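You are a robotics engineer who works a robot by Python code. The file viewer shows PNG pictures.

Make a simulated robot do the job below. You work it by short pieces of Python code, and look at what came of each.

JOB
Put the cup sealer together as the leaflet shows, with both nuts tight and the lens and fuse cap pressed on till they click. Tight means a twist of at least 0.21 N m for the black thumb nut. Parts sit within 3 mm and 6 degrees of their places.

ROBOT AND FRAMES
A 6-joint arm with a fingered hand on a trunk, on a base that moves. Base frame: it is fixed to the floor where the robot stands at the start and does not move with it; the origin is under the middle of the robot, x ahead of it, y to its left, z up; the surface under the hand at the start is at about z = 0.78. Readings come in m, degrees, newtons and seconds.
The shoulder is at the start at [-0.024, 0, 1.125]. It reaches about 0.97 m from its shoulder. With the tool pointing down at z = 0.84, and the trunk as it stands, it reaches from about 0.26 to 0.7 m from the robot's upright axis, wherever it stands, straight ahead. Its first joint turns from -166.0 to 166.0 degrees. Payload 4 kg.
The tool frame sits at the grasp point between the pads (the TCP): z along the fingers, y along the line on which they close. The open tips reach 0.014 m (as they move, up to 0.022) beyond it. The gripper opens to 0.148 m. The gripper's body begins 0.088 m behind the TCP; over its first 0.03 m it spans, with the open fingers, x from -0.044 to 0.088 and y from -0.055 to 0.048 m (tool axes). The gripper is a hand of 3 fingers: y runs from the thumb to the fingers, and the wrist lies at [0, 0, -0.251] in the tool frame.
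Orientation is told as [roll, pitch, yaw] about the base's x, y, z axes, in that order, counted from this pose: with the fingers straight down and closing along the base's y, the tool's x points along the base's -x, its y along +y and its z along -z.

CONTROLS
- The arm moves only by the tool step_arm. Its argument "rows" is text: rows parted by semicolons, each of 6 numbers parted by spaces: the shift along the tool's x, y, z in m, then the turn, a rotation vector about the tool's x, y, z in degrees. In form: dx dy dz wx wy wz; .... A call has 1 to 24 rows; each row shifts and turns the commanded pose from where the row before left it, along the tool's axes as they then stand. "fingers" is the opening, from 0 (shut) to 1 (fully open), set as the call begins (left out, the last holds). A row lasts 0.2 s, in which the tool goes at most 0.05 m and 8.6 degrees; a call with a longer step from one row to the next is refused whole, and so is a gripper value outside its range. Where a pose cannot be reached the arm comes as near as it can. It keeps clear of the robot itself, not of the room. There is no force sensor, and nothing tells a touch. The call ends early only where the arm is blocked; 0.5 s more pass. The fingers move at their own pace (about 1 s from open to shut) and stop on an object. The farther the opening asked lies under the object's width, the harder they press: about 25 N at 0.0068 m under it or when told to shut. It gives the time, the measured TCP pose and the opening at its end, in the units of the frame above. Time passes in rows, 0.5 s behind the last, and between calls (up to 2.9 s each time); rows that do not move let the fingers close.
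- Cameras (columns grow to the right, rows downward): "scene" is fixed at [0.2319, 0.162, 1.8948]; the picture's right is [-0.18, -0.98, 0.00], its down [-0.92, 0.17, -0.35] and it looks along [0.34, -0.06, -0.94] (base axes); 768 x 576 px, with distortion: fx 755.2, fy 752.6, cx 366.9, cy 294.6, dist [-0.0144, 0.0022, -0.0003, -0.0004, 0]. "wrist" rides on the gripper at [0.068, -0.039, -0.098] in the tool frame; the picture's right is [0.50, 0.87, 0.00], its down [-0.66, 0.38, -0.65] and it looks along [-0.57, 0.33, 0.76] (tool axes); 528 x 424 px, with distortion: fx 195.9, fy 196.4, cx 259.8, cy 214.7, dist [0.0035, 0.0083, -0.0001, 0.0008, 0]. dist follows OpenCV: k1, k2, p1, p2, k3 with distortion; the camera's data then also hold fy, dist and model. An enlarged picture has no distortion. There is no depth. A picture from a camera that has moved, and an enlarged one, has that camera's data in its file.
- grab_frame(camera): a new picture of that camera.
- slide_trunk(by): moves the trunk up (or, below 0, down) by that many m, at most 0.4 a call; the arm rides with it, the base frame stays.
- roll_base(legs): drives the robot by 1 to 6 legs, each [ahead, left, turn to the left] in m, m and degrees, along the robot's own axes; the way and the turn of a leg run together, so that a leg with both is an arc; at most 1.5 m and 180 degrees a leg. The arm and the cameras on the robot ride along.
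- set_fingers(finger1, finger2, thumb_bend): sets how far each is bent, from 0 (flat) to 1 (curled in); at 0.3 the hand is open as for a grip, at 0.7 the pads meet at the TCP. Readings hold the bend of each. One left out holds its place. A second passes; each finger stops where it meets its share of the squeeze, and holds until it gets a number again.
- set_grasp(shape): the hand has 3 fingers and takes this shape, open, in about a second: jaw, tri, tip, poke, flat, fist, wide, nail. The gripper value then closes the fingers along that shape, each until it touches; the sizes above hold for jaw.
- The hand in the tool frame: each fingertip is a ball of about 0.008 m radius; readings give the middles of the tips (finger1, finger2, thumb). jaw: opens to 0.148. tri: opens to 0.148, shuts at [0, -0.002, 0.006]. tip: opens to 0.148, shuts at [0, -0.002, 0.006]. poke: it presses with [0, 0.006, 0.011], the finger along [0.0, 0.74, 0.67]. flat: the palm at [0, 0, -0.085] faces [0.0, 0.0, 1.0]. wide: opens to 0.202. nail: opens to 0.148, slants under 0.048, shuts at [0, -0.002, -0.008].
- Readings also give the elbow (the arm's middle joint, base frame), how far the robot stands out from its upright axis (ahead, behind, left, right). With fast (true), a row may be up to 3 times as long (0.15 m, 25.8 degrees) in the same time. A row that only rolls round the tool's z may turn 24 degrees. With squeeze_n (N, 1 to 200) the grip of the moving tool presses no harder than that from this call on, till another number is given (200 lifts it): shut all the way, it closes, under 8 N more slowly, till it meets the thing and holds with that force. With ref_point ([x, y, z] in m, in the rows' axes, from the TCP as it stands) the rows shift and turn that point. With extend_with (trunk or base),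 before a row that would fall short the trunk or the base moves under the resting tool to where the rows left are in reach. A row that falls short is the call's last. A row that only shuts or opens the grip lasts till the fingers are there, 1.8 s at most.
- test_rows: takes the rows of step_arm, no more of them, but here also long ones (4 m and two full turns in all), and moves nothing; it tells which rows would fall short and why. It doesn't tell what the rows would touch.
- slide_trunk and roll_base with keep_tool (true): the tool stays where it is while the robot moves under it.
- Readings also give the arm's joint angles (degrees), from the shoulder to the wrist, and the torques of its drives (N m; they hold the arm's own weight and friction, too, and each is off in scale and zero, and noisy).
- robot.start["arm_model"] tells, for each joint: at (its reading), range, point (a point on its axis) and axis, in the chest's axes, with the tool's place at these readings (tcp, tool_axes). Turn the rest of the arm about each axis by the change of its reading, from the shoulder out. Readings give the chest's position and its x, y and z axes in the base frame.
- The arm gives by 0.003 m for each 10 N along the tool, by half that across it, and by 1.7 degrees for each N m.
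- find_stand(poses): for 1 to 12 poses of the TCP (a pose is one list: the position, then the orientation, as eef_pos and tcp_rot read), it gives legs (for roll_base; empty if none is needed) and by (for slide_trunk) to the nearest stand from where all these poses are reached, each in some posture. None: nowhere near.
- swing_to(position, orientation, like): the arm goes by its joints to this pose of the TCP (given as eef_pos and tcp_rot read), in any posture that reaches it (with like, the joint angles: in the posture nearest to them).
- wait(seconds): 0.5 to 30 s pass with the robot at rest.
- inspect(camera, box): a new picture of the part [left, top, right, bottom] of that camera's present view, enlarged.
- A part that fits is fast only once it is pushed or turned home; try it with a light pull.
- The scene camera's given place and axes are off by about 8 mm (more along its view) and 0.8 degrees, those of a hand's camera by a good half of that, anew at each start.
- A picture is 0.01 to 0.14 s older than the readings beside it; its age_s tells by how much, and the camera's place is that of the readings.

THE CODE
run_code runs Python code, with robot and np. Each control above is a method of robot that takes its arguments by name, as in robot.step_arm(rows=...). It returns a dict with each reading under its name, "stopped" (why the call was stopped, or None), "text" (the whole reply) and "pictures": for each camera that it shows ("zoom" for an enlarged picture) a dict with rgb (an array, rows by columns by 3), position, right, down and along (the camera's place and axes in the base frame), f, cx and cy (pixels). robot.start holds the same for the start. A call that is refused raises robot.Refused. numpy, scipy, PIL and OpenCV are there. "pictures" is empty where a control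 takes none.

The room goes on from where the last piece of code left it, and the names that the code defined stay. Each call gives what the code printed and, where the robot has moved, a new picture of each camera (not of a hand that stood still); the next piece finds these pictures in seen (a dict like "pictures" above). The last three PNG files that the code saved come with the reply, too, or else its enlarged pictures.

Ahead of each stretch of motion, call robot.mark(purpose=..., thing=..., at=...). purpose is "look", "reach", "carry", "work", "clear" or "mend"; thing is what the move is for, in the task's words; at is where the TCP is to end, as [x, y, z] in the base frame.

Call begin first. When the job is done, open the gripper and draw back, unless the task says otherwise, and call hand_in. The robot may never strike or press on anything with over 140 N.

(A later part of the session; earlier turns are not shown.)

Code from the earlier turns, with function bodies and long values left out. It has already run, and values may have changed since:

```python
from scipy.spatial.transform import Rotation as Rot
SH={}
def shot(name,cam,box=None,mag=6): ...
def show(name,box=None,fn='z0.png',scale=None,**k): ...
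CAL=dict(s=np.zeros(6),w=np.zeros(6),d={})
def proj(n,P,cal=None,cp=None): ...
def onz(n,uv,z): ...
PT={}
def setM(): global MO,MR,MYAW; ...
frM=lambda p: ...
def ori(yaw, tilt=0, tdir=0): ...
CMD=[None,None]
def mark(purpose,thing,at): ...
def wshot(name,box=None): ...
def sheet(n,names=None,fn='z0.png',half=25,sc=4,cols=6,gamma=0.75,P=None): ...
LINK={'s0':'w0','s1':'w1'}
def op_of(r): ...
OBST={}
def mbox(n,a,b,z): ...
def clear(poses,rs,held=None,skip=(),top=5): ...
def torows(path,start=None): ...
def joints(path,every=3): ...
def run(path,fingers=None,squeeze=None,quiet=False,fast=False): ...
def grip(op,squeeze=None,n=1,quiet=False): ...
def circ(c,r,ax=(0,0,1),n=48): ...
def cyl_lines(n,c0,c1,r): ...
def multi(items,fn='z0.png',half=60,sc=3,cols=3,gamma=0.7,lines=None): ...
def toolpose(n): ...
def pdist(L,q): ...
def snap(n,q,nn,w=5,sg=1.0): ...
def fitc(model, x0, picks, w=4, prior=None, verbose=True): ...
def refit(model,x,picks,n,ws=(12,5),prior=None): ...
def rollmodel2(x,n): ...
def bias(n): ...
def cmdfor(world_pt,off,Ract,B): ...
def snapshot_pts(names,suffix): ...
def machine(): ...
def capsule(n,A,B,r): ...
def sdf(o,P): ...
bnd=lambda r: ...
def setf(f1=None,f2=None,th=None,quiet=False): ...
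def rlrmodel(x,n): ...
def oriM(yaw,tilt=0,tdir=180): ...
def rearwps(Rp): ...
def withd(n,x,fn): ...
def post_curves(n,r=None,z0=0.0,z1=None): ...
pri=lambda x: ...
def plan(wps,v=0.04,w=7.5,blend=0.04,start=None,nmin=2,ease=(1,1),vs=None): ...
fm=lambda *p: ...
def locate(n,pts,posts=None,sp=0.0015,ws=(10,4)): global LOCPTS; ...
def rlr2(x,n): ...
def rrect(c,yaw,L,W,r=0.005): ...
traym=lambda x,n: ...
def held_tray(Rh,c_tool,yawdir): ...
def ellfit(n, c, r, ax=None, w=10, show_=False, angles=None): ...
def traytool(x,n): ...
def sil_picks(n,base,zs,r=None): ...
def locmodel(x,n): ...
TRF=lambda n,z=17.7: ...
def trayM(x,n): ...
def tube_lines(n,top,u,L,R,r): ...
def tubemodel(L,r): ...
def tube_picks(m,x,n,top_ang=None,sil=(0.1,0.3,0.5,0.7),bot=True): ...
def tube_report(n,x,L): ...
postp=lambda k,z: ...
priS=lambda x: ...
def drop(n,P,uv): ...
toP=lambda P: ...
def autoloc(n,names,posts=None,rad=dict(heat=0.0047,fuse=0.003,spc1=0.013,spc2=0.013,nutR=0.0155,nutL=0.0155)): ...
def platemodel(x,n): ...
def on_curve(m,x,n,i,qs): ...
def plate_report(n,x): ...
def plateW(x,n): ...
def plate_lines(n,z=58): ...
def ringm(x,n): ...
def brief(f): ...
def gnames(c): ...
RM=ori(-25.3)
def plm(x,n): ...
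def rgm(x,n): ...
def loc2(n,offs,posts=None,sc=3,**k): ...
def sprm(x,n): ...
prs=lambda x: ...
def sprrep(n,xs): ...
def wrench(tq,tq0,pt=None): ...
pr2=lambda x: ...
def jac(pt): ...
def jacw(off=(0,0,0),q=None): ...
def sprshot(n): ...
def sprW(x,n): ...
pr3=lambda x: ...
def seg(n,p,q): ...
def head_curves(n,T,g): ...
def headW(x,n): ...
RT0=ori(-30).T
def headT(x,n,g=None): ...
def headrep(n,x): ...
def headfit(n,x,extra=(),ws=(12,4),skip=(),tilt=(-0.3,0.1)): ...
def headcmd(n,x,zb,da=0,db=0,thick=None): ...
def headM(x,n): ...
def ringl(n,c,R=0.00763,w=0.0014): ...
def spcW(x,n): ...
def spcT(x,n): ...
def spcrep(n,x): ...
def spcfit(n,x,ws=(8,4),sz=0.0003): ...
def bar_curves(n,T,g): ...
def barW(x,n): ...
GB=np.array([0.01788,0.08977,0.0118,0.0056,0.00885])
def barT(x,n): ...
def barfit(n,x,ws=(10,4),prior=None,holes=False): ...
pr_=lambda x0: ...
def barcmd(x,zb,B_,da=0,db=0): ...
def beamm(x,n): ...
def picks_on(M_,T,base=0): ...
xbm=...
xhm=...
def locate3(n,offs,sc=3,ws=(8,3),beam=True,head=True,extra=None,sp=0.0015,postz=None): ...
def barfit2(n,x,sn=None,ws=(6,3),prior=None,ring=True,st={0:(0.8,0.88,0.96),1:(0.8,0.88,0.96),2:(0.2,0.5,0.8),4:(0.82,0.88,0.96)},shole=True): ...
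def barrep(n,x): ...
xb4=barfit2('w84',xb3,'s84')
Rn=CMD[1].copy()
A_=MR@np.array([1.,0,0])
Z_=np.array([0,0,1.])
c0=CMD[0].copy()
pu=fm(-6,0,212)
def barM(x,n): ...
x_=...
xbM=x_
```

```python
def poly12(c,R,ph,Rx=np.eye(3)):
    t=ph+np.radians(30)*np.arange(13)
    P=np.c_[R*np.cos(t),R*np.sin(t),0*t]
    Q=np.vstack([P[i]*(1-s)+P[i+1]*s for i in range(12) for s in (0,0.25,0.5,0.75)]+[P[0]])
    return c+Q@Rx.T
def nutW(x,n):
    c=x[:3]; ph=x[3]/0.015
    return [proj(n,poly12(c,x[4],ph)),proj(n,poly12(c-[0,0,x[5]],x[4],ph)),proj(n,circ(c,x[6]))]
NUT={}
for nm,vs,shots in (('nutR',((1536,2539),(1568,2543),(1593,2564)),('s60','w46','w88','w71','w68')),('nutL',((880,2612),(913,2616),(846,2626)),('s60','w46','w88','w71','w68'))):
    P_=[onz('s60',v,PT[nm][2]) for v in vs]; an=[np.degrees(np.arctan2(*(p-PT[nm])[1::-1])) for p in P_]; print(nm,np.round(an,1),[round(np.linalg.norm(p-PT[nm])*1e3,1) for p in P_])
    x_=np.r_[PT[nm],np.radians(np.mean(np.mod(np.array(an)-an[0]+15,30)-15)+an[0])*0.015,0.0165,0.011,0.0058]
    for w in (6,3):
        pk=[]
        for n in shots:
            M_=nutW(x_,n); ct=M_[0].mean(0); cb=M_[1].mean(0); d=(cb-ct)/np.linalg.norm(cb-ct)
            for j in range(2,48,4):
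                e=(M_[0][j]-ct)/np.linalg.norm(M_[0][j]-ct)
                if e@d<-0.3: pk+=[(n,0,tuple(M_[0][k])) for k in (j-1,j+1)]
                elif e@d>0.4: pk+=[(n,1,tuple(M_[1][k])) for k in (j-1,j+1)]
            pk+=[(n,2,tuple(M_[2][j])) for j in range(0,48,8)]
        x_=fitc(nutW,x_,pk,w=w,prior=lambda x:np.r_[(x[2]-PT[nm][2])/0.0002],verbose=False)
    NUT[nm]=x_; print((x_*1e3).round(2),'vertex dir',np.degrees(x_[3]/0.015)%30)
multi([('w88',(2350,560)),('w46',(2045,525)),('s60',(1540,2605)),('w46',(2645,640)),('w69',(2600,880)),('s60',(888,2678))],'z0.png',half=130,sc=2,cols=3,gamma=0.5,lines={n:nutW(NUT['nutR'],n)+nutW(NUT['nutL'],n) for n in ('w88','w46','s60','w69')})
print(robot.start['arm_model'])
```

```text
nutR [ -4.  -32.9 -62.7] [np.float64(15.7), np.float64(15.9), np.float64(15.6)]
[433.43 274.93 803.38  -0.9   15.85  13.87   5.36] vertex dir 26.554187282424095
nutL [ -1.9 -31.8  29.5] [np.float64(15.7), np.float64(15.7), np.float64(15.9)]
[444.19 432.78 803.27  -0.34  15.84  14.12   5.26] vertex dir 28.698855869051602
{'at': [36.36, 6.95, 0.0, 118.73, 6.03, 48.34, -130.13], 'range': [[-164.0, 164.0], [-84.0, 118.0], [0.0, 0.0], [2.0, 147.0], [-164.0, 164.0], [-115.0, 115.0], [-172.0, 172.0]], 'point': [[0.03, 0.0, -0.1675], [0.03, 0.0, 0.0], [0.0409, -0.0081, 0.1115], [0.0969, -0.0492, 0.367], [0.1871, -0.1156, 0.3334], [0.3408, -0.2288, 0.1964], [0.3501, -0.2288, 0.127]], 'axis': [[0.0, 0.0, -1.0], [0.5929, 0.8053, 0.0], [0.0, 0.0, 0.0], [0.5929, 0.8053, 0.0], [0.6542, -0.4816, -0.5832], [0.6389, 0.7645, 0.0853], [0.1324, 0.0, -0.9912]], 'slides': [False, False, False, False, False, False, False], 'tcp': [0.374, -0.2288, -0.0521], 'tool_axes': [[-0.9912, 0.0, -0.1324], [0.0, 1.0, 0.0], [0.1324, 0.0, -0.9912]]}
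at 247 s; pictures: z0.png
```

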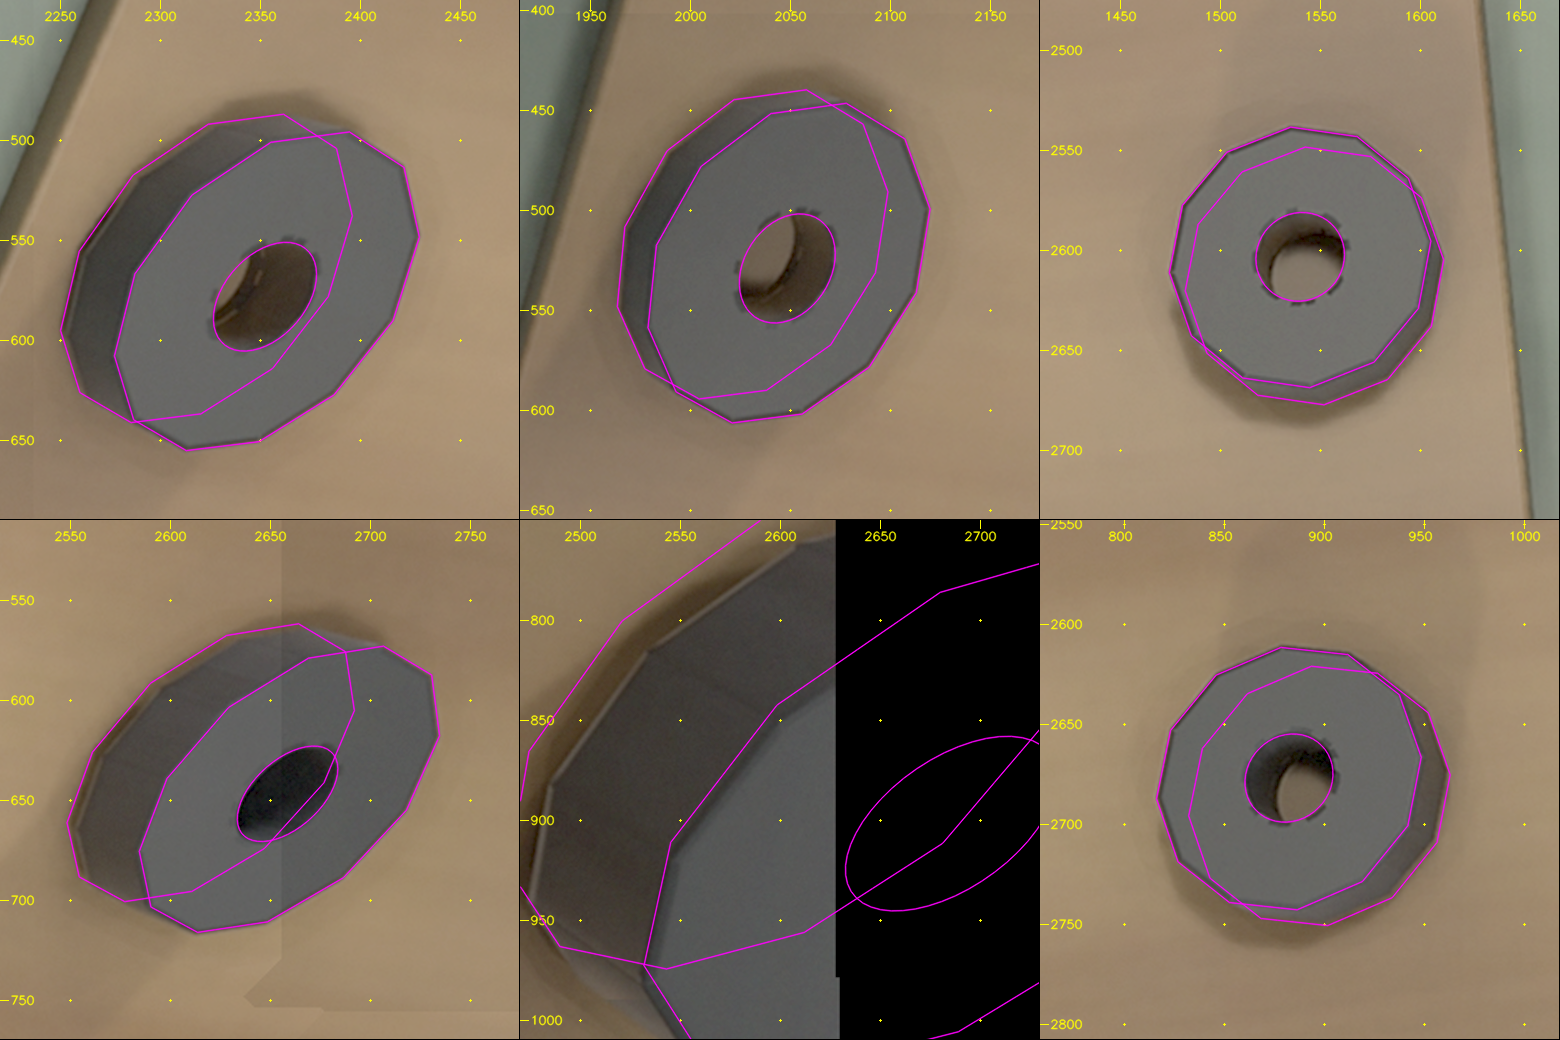

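```python
Rn1=ori(41.5)
pg=NUT['nutR'][:3]+[0.0008,0.0002,-0.0045+0.006]
wps=[(np.array([0.452,0.235,1.012]),ori(2),0.07),(pg+[0,0,0.085],Rn1,0.05),(pg+[0,0,0.025],Rn1,0.005),(pg,Rn1)]
path=plan(wps,v=0.044,vs=[0.044,0.044,0.035,0.016])
print(len(path)); clear(path,0.031,top=5); clear(path[:4],0.04,top=3); joints(path)
```

```text
14
clear: [('table', np.float64(5.5), 'f12', 13), ('nutR', np.float64(5.7), 'f12', 13), ('bar', np.float64(16.7), 'th1', 6), ('plunger', np.float64(16.7), 'th2', 0), ('postL', np.float64(21.1), 'th2', 3)]
clear: [('plunger', np.float64(18.4), 'th2', 1), ('postL', np.float64(20.6), 'th2', 3), ('clevis', np.float64(30.0), 'f21', 0)]
14 rows; q end [-36.  40. 111. -11.  24. -86.] min [-36.  11. 111. -11.  24. -87.] max [-16.  40. 115.  -3.  48. -50.] maxstep [5. 4. 1. 1. 4. 6.] err 0.0
at 247 s; pictures: none, as the robot has not moved
```

```python
mark('reach','black thumb nut',pg)
run(path,fingers=op_of(0.031))
wshot('w89',box=(200,130,330,260))
GN=[0.01585,0.012,0.00535,0.0145]
def nutT(x,n):
    tp,tR=toolpose(n); Rx=tR@RT0@Rot.from_rotvec([x[3]/0.015,x[4]/0.015,0]).as_matrix()
    c=tp+tR@(RT0@x[:3]); ph=x[5]/0.015
    return [proj(n,poly12(c,GN[0],ph,Rx)),proj(n,poly12(c-Rx[:,2]*GN[1],GN[0],ph,Rx)),proj(n,circ(c,GN[2],Rx[:,2]))]
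xn0=np.array([0,0,-0.0015,0,0,np.radians(15)*0.015])
show('w89',(1330,1000,1800,1420),'z0.png',scale=2,gamma=0.5,lines=nutT(xn0,'w89'))
```

```text
t=250.1 p=[0.4336 0.2749 0.8047] rot=[-0.3, -0.1, 41.5] gap=0.0468 bend=[0.58, 0.58, 0.57] stop=None
   err mm=[-0.6 -0.2 -0.2] deg=[-0.16 -0.27 -0.  ]
   q=[-35.7, 39.6, 0.0, 111.4, -12.0, 23.1, -84.9] tq=[-0.9, -18.88, -0.38, -3.69, -0.18, -0.15, -0.19]
   tips=[[0.027, 0.0147, 0.0063], [-0.027, 0.0155, 0.0065], [0.0002, -0.0307, 0.0059]] chest=[0.0274, -0.0013, 1.1299]
w89 mount as told [ 0.0701 -0.0392 -0.0982] [-0.06  0.04  0.11]
at 250 s; pictures: scene, wrist, z0.png
```

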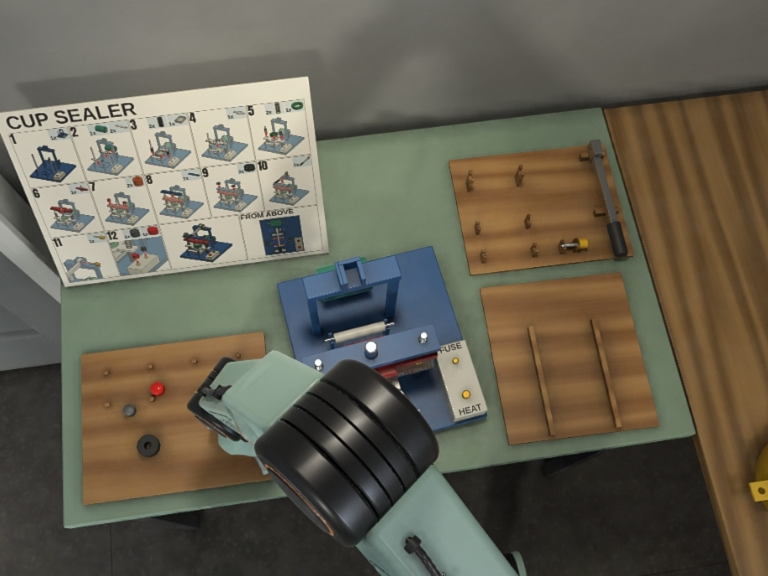

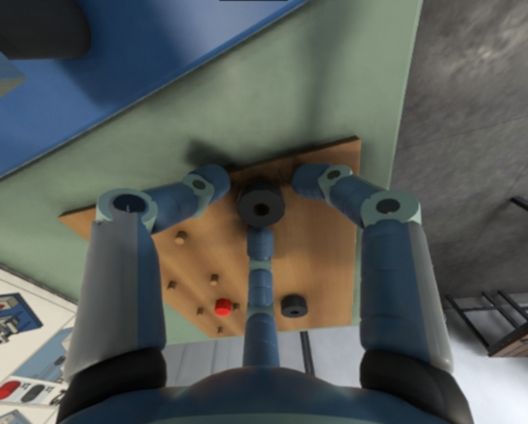

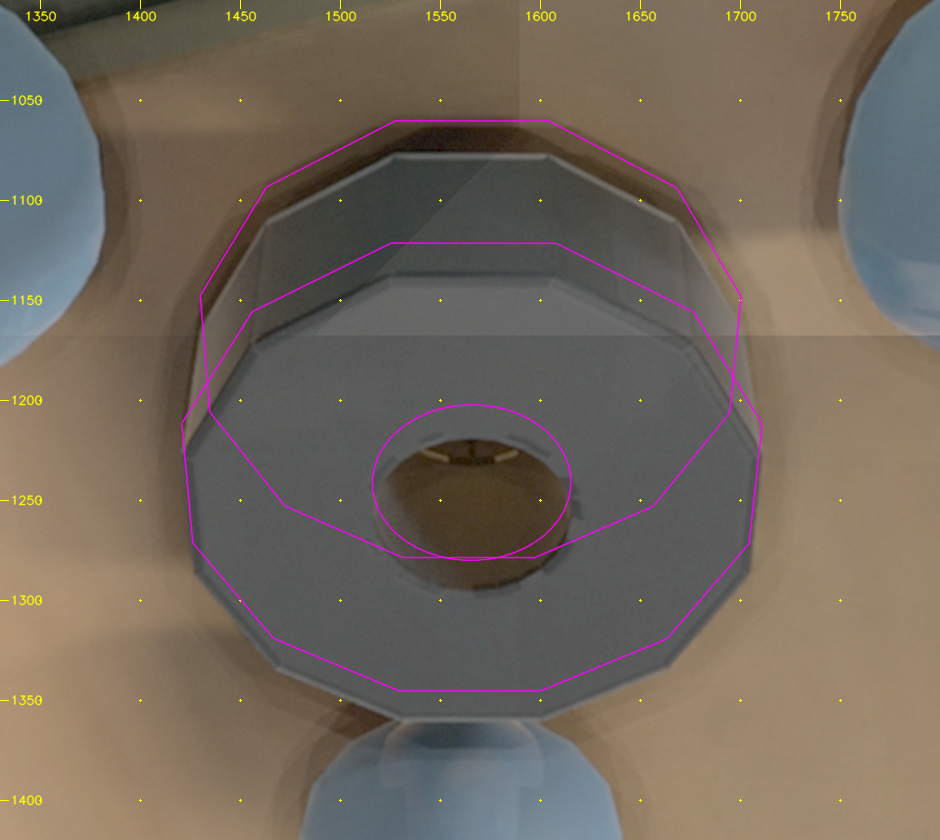

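```python
u_=np.array([np.cos(np.radians(71.5)),np.sin(np.radians(71.5)),0])
run(plan([(CMD[0]+0.0016*u_,Rn1)],v=0.002),quiet=True)
grip(0,squeeze=12)
wshot('w90',box=(200,130,330,260))
def nutfit(n,x,ws=(10,4),sz=0.001,hole=True):
    z0=x[2]
    for w in ws:
        M_=nutT(x,n); pk=[]
        c=M_[0].mean(0)
        for j in range(48):
            if j%4 in (1,3):
                d=M_[0][j]-c; ang=np.degrees(np.arctan2(d[0],-d[1]))
                if abs(ang)<38 or 88<abs(ang)<150: pk.append((n,0,tuple(M_[0][j])))
                d=M_[1][j]-M_[1].mean(0); ang=np.degrees(np.arctan2(d[0],-d[1]))
                if abs(ang)<42: pk.append((n,1,tuple(M_[1][j])))
        if hole:
            for q in M_[2][:-1:2]:
                d=q-M_[2].mean(0); ang=np.degrees(np.arctan2(d[0],-d[1]))
                if abs(ang)<50: pk.append((n,2,tuple(q)))
        x=fitc(nutT,x,pk,w=w,prior=lambda x:np.r_[(x[2]-z0)/sz,x[3:5]/0.0005],verbose=w==ws[-1])
    return x
xn1=nutfit('w90',xn0+[0.0004,0,0,0,0,0])
show('w90',(1330,1000,1800,1420),'z0.png',scale=2,gamma=0.5,lines=nutT(xn1,'w90'))
```

```text
t=252.3 p=[0.4339 0.2758 0.8049] rot=[-0.3, -0.1, 41.5] gap=0.0277 bend=[0.63, 0.63, 0.62] stop=None
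   err mm=[-0.8 -0.9  0. ] deg=[-0.16 -0.27 -0.  ]
   q=[-35.9, 39.8, 0.0, 111.0, -11.9, 23.4, -84.8] tq=[-0.65, -19.28, -0.34, -3.79, -0.14, -0.18, -0.21]
   tips=[[0.0186, 0.0102, 0.0057], [-0.0183, 0.0101, 0.0061], [0.0007, -0.0226, 0.0053]] chest=[0.0274, -0.0012, 1.1299]
w90 mount as told [ 0.07   -0.0373 -0.0982] [-0.03 -0.04  0.02]
fit [-0.38  0.04 -0.2   0.36  0.6   4.46] sd [0.21 0.08 0.28 0.15 0.11 0.33] 
  res [ 0.4 -0.2  0.4 -0.5 -1.1  0.6 -1.9 -0.2 -1.   0.9  1.8 -0.2 -4.3  1.2  0.7  0.1  0.4  0.9  0.8  0.5 -0.  -0.1  1.3  0.7  1.2]
at 252 s; pictures: scene, wrist, z0.png
```

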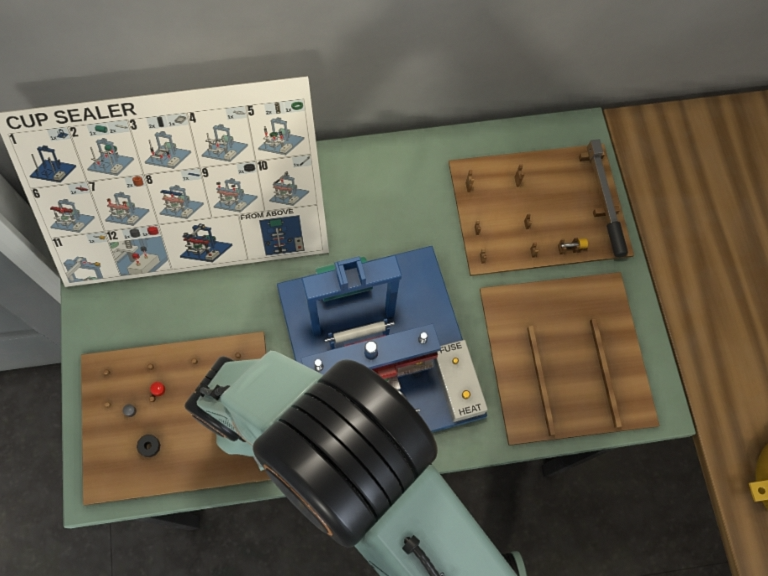

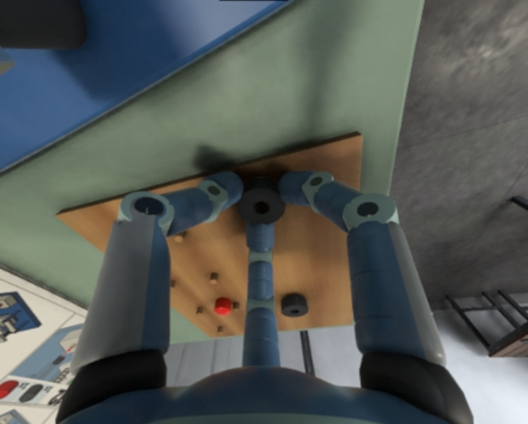

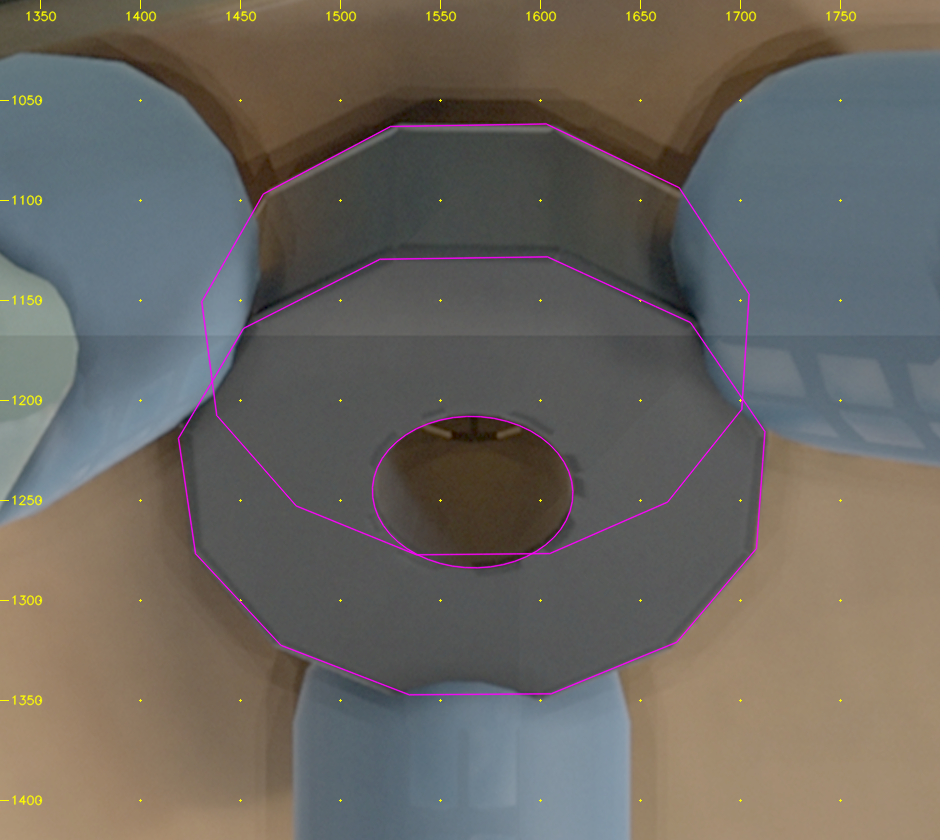

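```python
def nut_curves(n,c,Rx,ph,g):
    R,H,rh,ch=g
    return [proj(n,poly12(c-Rx[:,2]*ch,R,ph,Rx)),proj(n,poly12(c-Rx[:,2]*(H-ch),R,ph,Rx)),proj(n,circ(c,rh,Rx[:,2])),proj(n,poly12(c,R-ch/0.966,ph,Rx))]
def nutT(x,n,g=None):
    tp,tR=toolpose(n); Rx=tR@RT0@Rot.from_rotvec([x[3]/0.015,x[4]/0.015,0]).as_matrix()
    return nut_curves(n,tp+tR@(RT0@x[:3]),Rx,x[5]/0.015,GN if g is None else g)
def nutpicks(M_,n,side=(88,150),near=38,hole=True):
    pk=[]
    for j in range(48):
        if j%4 in (1,3):
            an=lambda C_: np.degrees(np.arctan2((C_[j]-C_.mean(0))[0],-(C_[j]-C_.mean(0))[1]))
            if abs(an(M_[3]))<near: pk.append((n,3,tuple(M_[3][j])))
            if side[0]<abs(an(M_[0]))<side[1]: pk.append((n,0,tuple(M_[0][j])))
            if abs(an(M_[1]))<near+4: pk.append((n,1,tuple(M_[1][j])))
    if hole:
        for q in M_[2][:-1:2]:
            d=q-M_[2].mean(0)
            if abs(np.degrees(np.arctan2(d[0],-d[1])))<50: pk.append((n,2,tuple(q)))
    return pk
GN=[0.016,0.012,0.0053,0.0005]
f_=lambda x,n: nutT(np.r_[x[:3],0,0,x[3]],n,x[4:8])
x_=np.r_[0.002,0,-0.0016,xn0[5],GN]
for w in (4,3):
    x_=fitc(f_,x_,nutpicks(f_(x_,'w89'),'w89',side=(88,170),near=55),w=w,prior=lambda x:np.r_[(x[2]+0.0016)/0.0002,(x[7]-0.0005)/0.0001],verbose=w==3)
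GN=list(x_[4:8])
def nutfit(n,x,ws=(8,3),sz=0.0005,st=0.0005,hole=True,side=(88,150)):
    x0=x.copy()
    for w in ws: x=fitc(nutT,x,nutpicks(nutT(x,n),n,hole=hole,side=side),w=w,prior=lambda x:np.r_[(x[2]-x0[2])/sz,(x[3:5]-x0[3:5])/st],verbose=w==ws[-1])
    return x
xn1=nutfit('w90',np.array([0.0004,0,-0.0016,0,0,xn0[5]]),ws=(4,3))
multi([('w89',(1565,1215)),('w90',(1565,1205))],'z0.png',half=170,sc=2,cols=2,gamma=0.5,lines={'w89':f_(x_,'w89'),'w90':nutT(xn1,'w90')})
```

```text
fit [ 2.27  0.01 -1.6   3.97 16.08 12.07  5.28  0.04] sd [0.17 0.04 0.2  0.21 0.09 0.16 0.08 0.12] 
  res [-1.2 -0.7  0.2  0.1 -0.1 -1.9  0.1  0.2  0.6  0.2 -0.2 -0.   0.1  0.2  0.2  0.1 -0.  -0.2 -0.4 -0.4 -1.   0.3  0.8  1.   1.3  0.   0.1  0.1  0.  -0.1 -0.1
 -0.  -4.6]
fit [ 0.43  0.07 -1.47  0.14 -0.11  4.01] sd [0.16 0.07 0.22 0.17 0.11 0.29] 
  res [-1.4 -0.3  0.3 -0.1  1.5  0.4  0.8 -0.3  1.2  0.2  0.8 -0.1  0.1  0.  -2.   0.1 -0.9 -1.  -1.1 -1.2 -1.5 -1.3  0.3  0.3 -0.2]
at 252 s; pictures: z0.png
```

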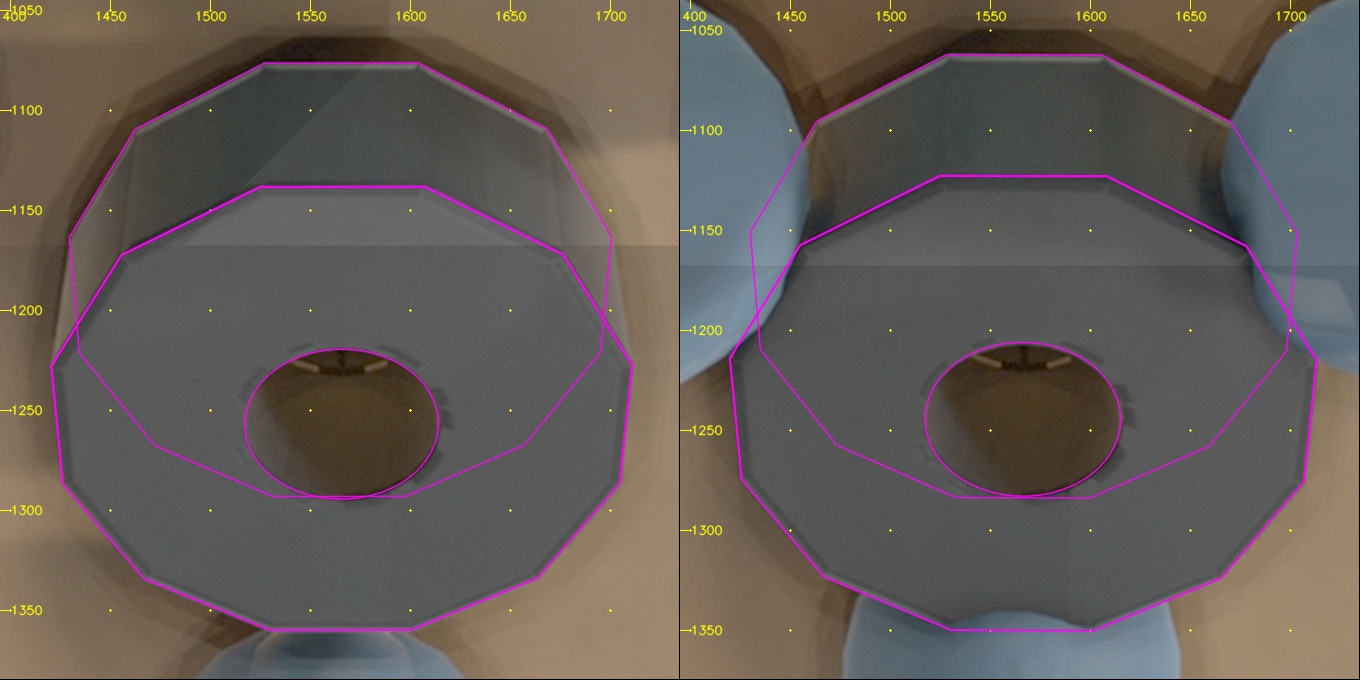

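```python
OBST.pop('nutR',None)
for k_ in ('postL','postR'):
    for r_ in (0.0215,0.031):
        clear([(postp(k_,172.5),ori(y)) for y in range(-235,110,10)],r_,skip=(k_,),top=5)
heldN=np.array([[0.008*np.cos(t_),0.008*np.sin(t_),0.008,0.008] for t_ in np.linspace(0,6.28,8)])
Rn2=ori(98)
pe=postp('postL',175.7+5+16)+np.array([0.0014,0.0008,0])
wps=[(CMD[0]+[0,0,0.11],ori(58),0.05),(np.array([0.462,0.222,1.027]),ori(85),0.04),(pe+[0,0,0.028],Rn2,0.02),(pe,Rn2)]
path=plan(wps,v=0.042,vs=[0.04,0.045,0.035,0.014])
print(len(path)); clear(path,0.0215,held=heldN,top=5); joints(path)
print(robot.test_rows(rows='; '.join(torows(path)[0]))['text'])
```

```text
clear: [('bar', np.float64(2.0), 'f12', 0), ('plunger', np.float64(12.4), 'f11', 0), ('spcLm', np.float64(16.0), 'th2', 6), ('beam', np.float64(32.2), 'f11', 9), ('headW', np.float64(34.2), 'f12', 0)]
clear: [('bar', np.float64(2.0), 'f12', 0), ('plunger', np.float64(5.3), 'f11', 0), ('spcLm', np.float64(20.8), 'f12', 18), ('beam', np.float64(25.9), 'f11', 9), ('clevis', np.float64(29.8), 'f10', 6)]
clear: [('bar', np.float64(2.0), 'th2', 1), ('plunger', np.float64(12.4), 'th1', 6), ('spcRm', np.float64(16.0), 'th2', 24), ('beam', np.float64(32.1), 'f11', 9), ('headW', np.float64(34.2), 'th2', 1)]
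clear: [('bar', np.float64(2.0), 'th2', 3), ('plunger', np.float64(5.3), 'th1', 6), ('spcRm', np.float64(20.8), 'f12', 0), ('beam', np.float64(25.8), 'f11', 9), ('clevis', np.float64(31.9), 'th0', 0)]
11
clear: [('postL', np.float64(5.3), 'held', 10), ('bar', np.float64(19.0), 'cam', 1), ('table', np.float64(21.3), 'held', 0), ('headW', np.float64(26.1), 'cam', 0), ('plunger', np.float64(29.4), 'f11', 10)]
11 rows; q end [ -23.   15.  111.   -4.   47. -162.] min [ -36.   13.  109.  -10.   26. -162.] max [-23.  38. 111.  -4.  51. -89.] maxstep [ 4.  5.  1.  1.  5. 11.] err 0.0
every row is in reach
fingertips at the last pose, as now bent (base frame): [[0.47, 0.15, 0.991], [0.465, 0.185, 0.991], [0.499, 0.172, 0.992]]
at 252 s; pictures: scene, wrist
```

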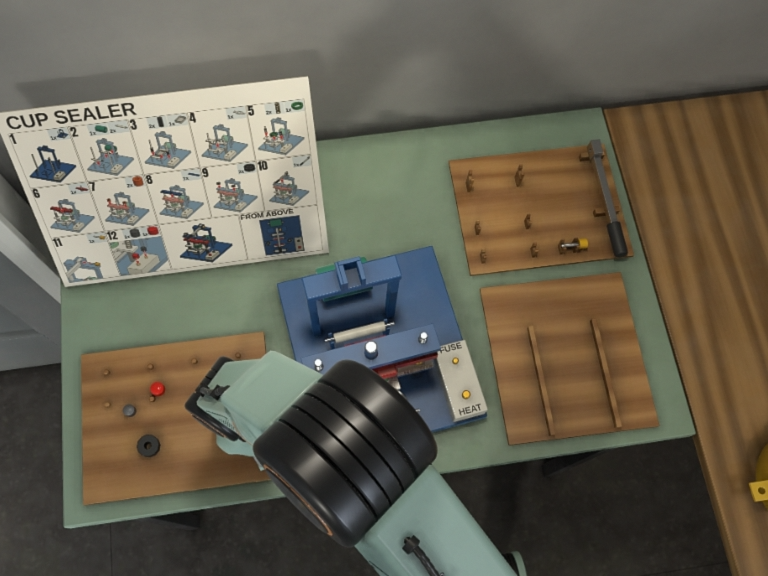

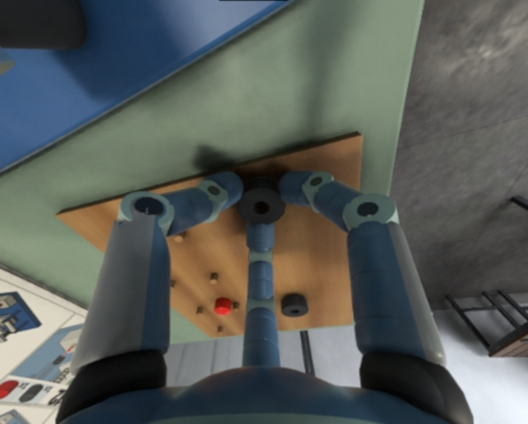

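```python
wps=[(CMD[0]+[-0.004,0.004,0.10],ori(45),0.04),(np.array([0.456,0.228,1.027]),ori(80),0.04),(pe+[0,0,0.028],Rn2,0.02),(pe,Rn2)]
path=plan(wps,v=0.042,vs=[0.04,0.045,0.035,0.014])
print(len(path)); clear(path,0.0215,held=heldN,top=4)
mark('carry','black thumb nut',postp('postL',185))
run(path)
wshot('w91'); shot('s91','scene',box=(250,290,470,440)); LINK['s91']='w91'
show('w91',None,'z0.png',scale=0.45,gamma=0.7,lines=barM(xbM,'w91')[:7]+post_curves('w91')[:4])
show('w91',(1330,850,1800,1420),'z1.png',scale=1.8,gamma=0.5,lines=nutT(xn1,'w91'))
```

```text
13
clear: [('postL', np.float64(5.3), 'held', 12), ('table', np.float64(20.2), 'held', 0), ('bar', np.float64(24.2), 'held', 12), ('plunger', np.float64(29.4), 'f11', 12)]
t=255.2 p=[0.4782 0.1689 0.9976] rot=[-0.3, -0.1, 98.0] gap=0.0287 bend=[0.63, 0.64, 0.62] stop=None
   err mm=[ 0.1 -0.8  0.8] deg=[ 0.14 -0.28 -0.  ]
   q=[-22.8, 14.8, 0.0, 111.7, -4.0, 46.2, -162.6] tq=[-0.56, -15.64, -0.47, -5.75, -0.16, -0.21, -0.18]
   tips=[[0.0186, 0.0102, 0.0057], [-0.0185, 0.0093, 0.0055], [-0.0002, -0.021, 0.0048]] chest=[0.0275, -0.0012, 1.1299]
w91 mount as told [ 0.0673 -0.038  -0.0967] [ 0.01 -0.07  0.04]
at 255 s; pictures: scene, wrist, z0.png, z1.png
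```

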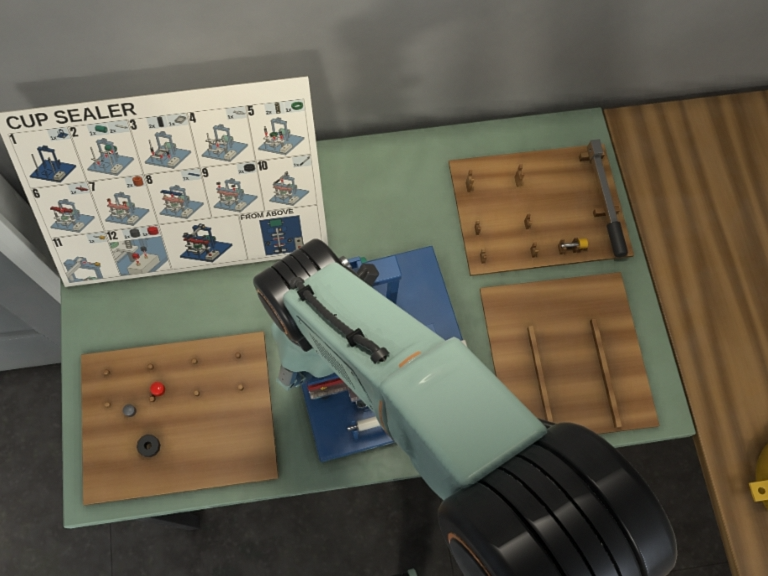

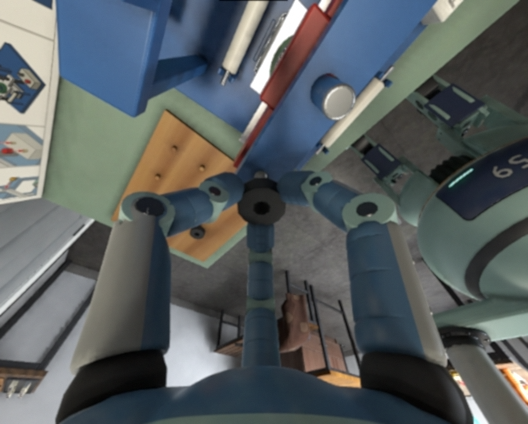

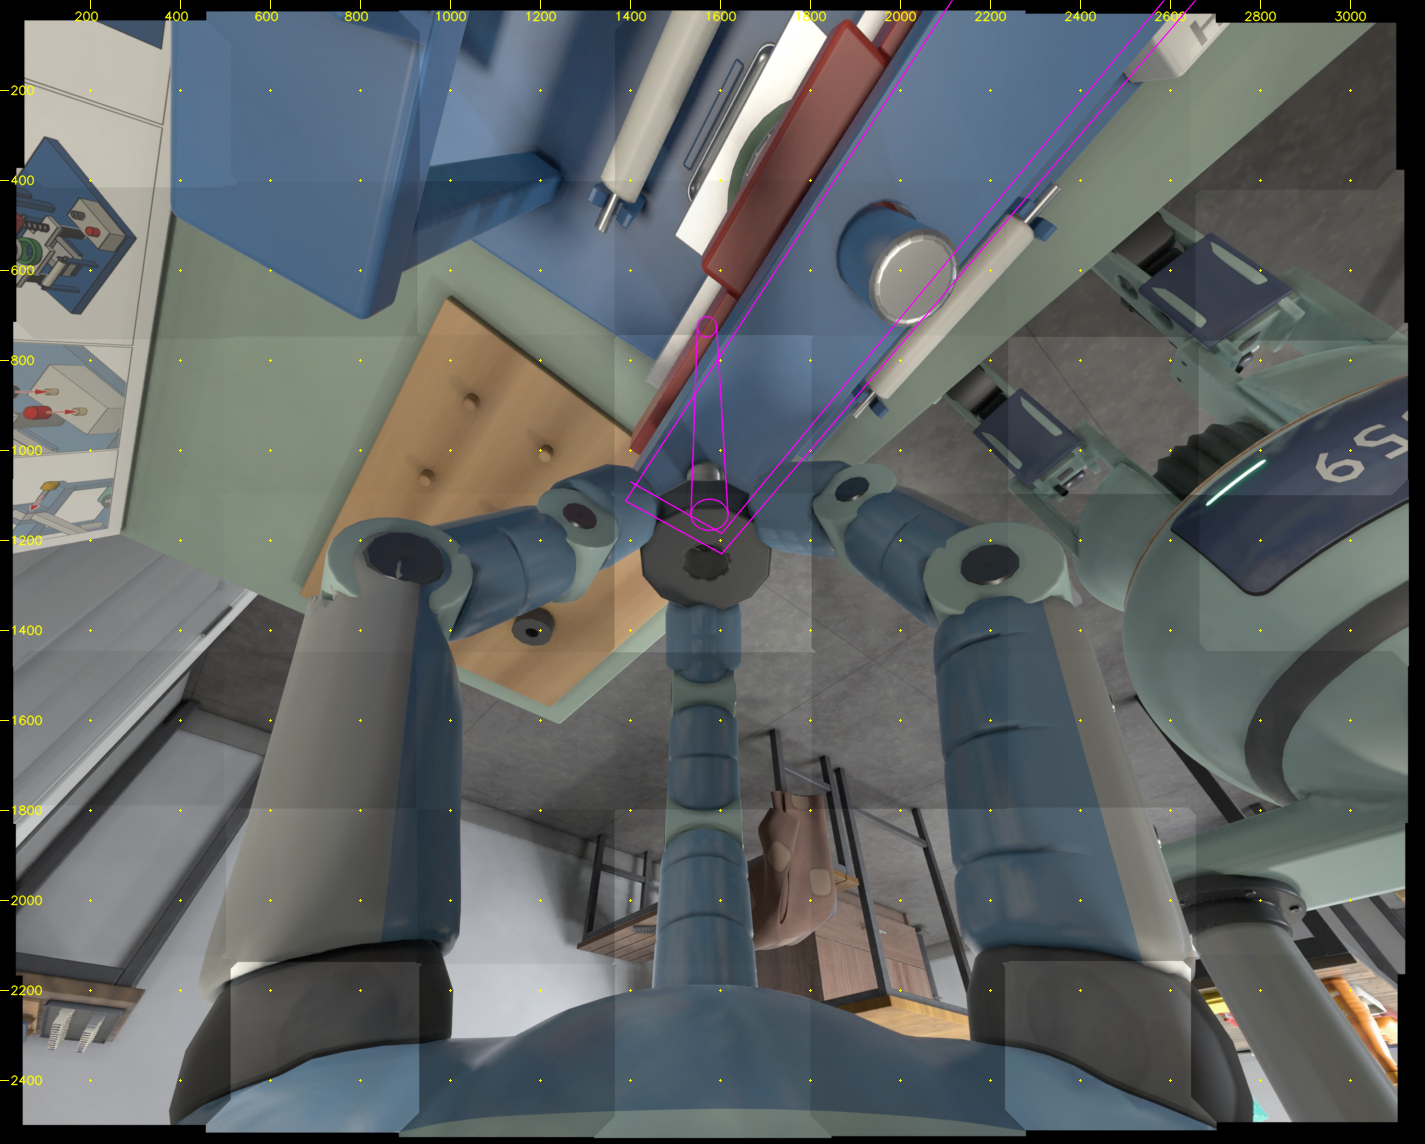

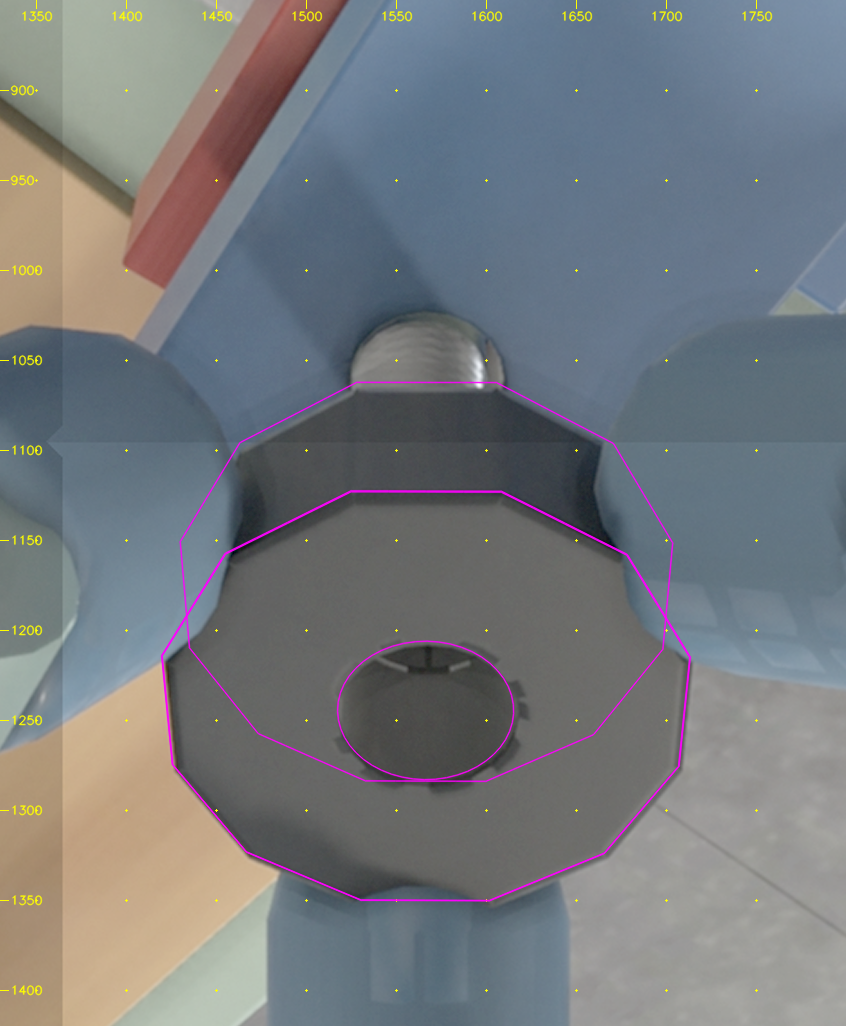

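```python
xbM=np.array([-0.0001,0.0004,0.1567,0,0,0.0003])
def mach_curves(n):
    o=barM(xbM,n)[:10]                                  #0-9
    o+=beamm(xbm,n)                                     #10-15
    F=lambda a,b,z: frM(np.array([a,b,z]))
    pc=F(xhm[0],xhm[1],0.1873)
    o+=cyl_lines(n,pc-[0,0,0.03],pc-[0,0,0.001],0.0079)  #16 base,17 top,18,19
    o+=cyl_lines(n,postp('postL',156.7),postp('postL',174.7),0.00485) #20-23
    o+=cyl_lines(n,postp('postR',156.7),postp('postR',174.7),0.00485) #24-27
    o+=[seg(n,F(0.0178,-0.0897,0.1449),F(0.0178,0.0897,0.1449))] #28 far bottom edge of bar
    return o
def locateC(n,picks,pts=(),ws=(8,3),sp=0.0015,curves=None,direct=False):
    curves=curves or mach_curves
    nb=len(curves(n))
    def mdl(x,n_):
        def f():
            o=curves(n_)
            for P_,_ in pts:
                uv=np.ravel(proj(n_,P_)); o+=[np.array([uv+[0,-40],uv+[0,40]]),np.array([uv+[-40,0],uv+[40,0]])]
            return o
        return withd(n_,x,f)
    x=np.array(CAL['d'].get(n,np.zeros(6)),float); pri_=lambda x:np.r_[x[:3]/sp,x[3:6]/np.radians(0.15)]
    pp=[(n,nb+2*j+k,uv) for j,(P_,uv) in enumerate(pts) for k in (0,1)]
    x=fitc(mdl,x,[(n,i,q) for i,q in picks]+pp,w=0,prior=pri_,verbose=False)
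    for w in ws:
        M_=mdl(x,n); pk=[]
        for i,q in picks:
            _,F,nn=pdist(M_[i],np.array(q,float)); pk.append((n,i,snap(n,F,nn,w)))
        x=fitc(mdl,x,pk+pp,w=0,prior=pri_,verbose=(w==ws[-1]))
    CAL['d'][n]=x; B_=bias(n); print('bias',(B_[0]*1e3).round(2),np.degrees(Rot.from_matrix(B_[1]).as_rotvec()).round(2))
show('w91',(1300,200,2400,1150),'z0.png',scale=1.3,gamma=0.6,lines=mach_curves('w91'))
show('w91',(330,150,1330,1500),'z1.png',scale=0.9,gamma=0.6,lines=mach_curves('w91'))
sheet('w91',['nutL','peg1','peg6','peg2','b3fr','b3nl'],'z2.png',half=50,sc=3,cols=6)
```

```text
at 255 s; pictures: z0.png, z1.png, z2.png
```

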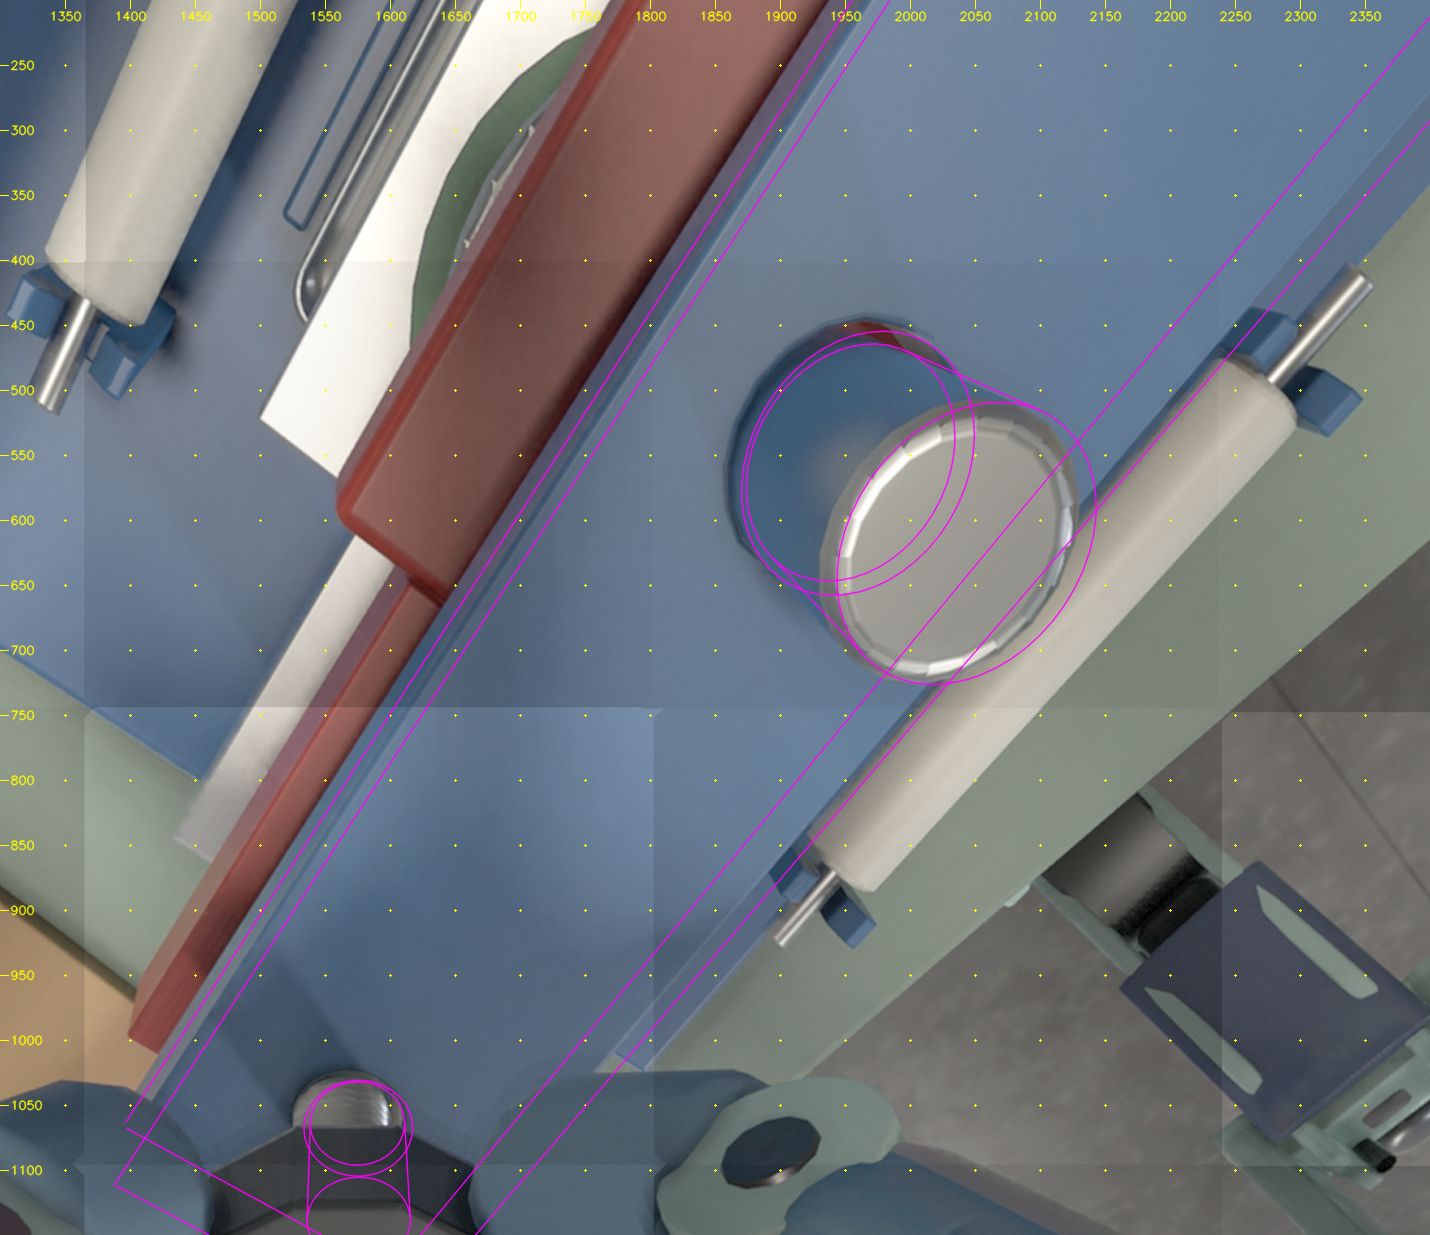

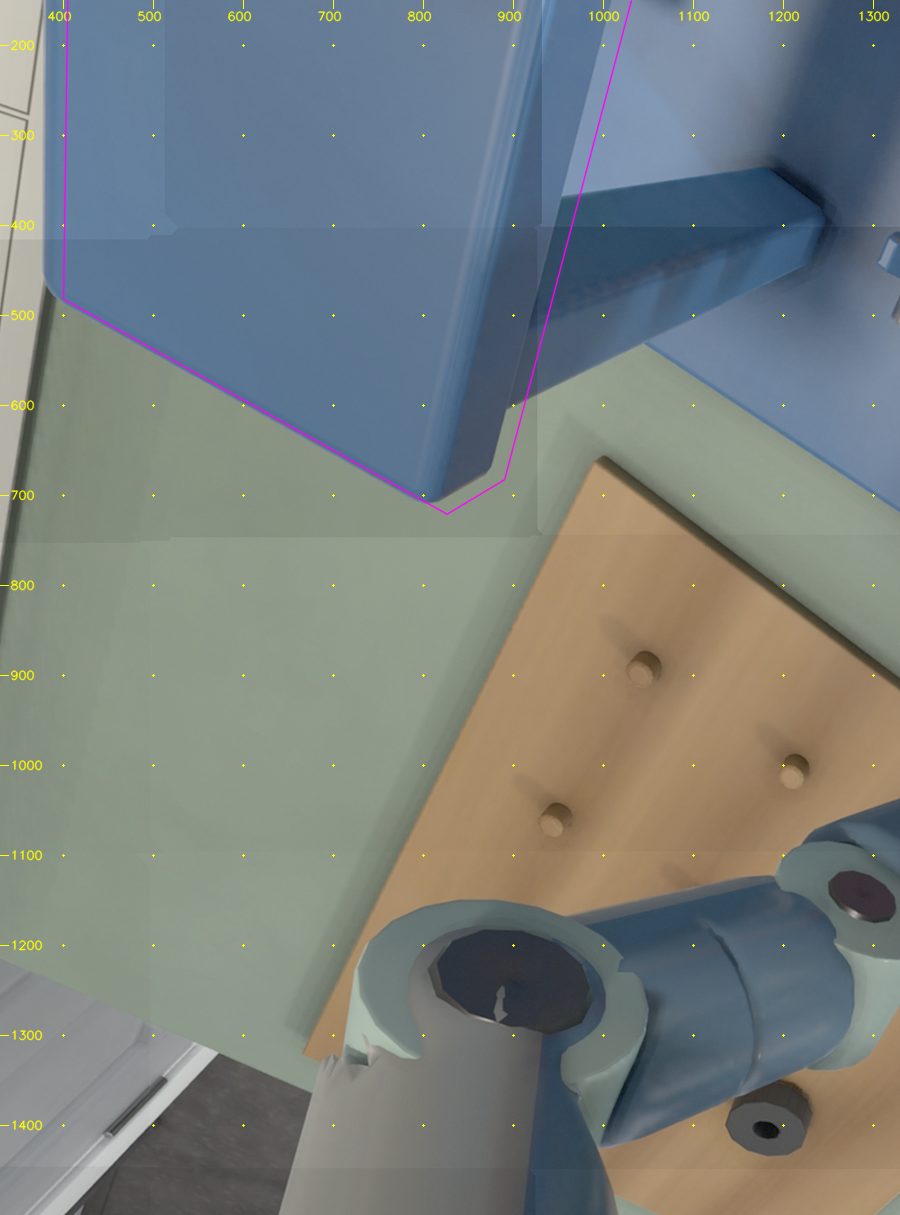

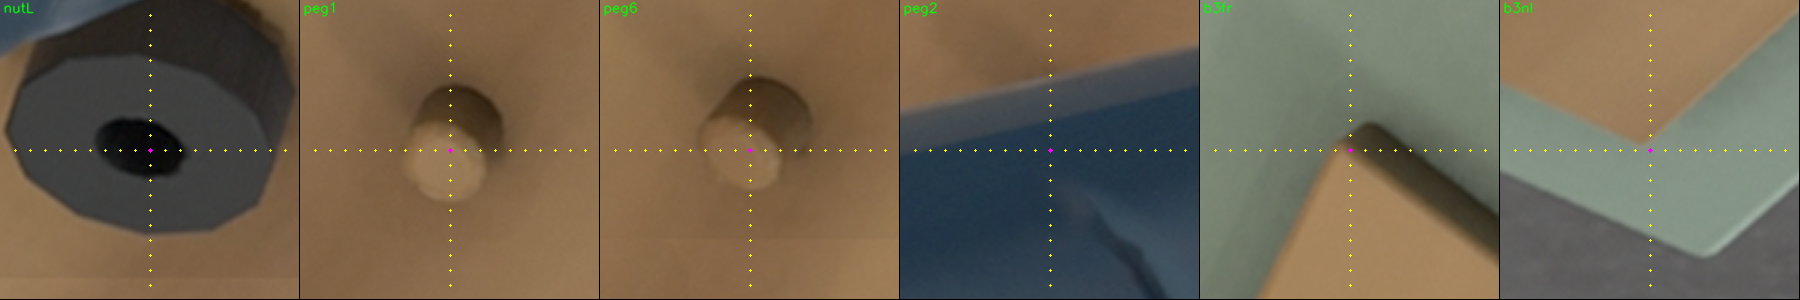

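```python
import inspect as _ins
M_=mach_curves('w91')
print(SH['w91']['img'].shape, 'w91' in CAL['d'])
show('w91',None,'z0.png',lines=M_)
```

```text
(2544, 3168, 3) False
at 255 s; pictures: z0.png
```

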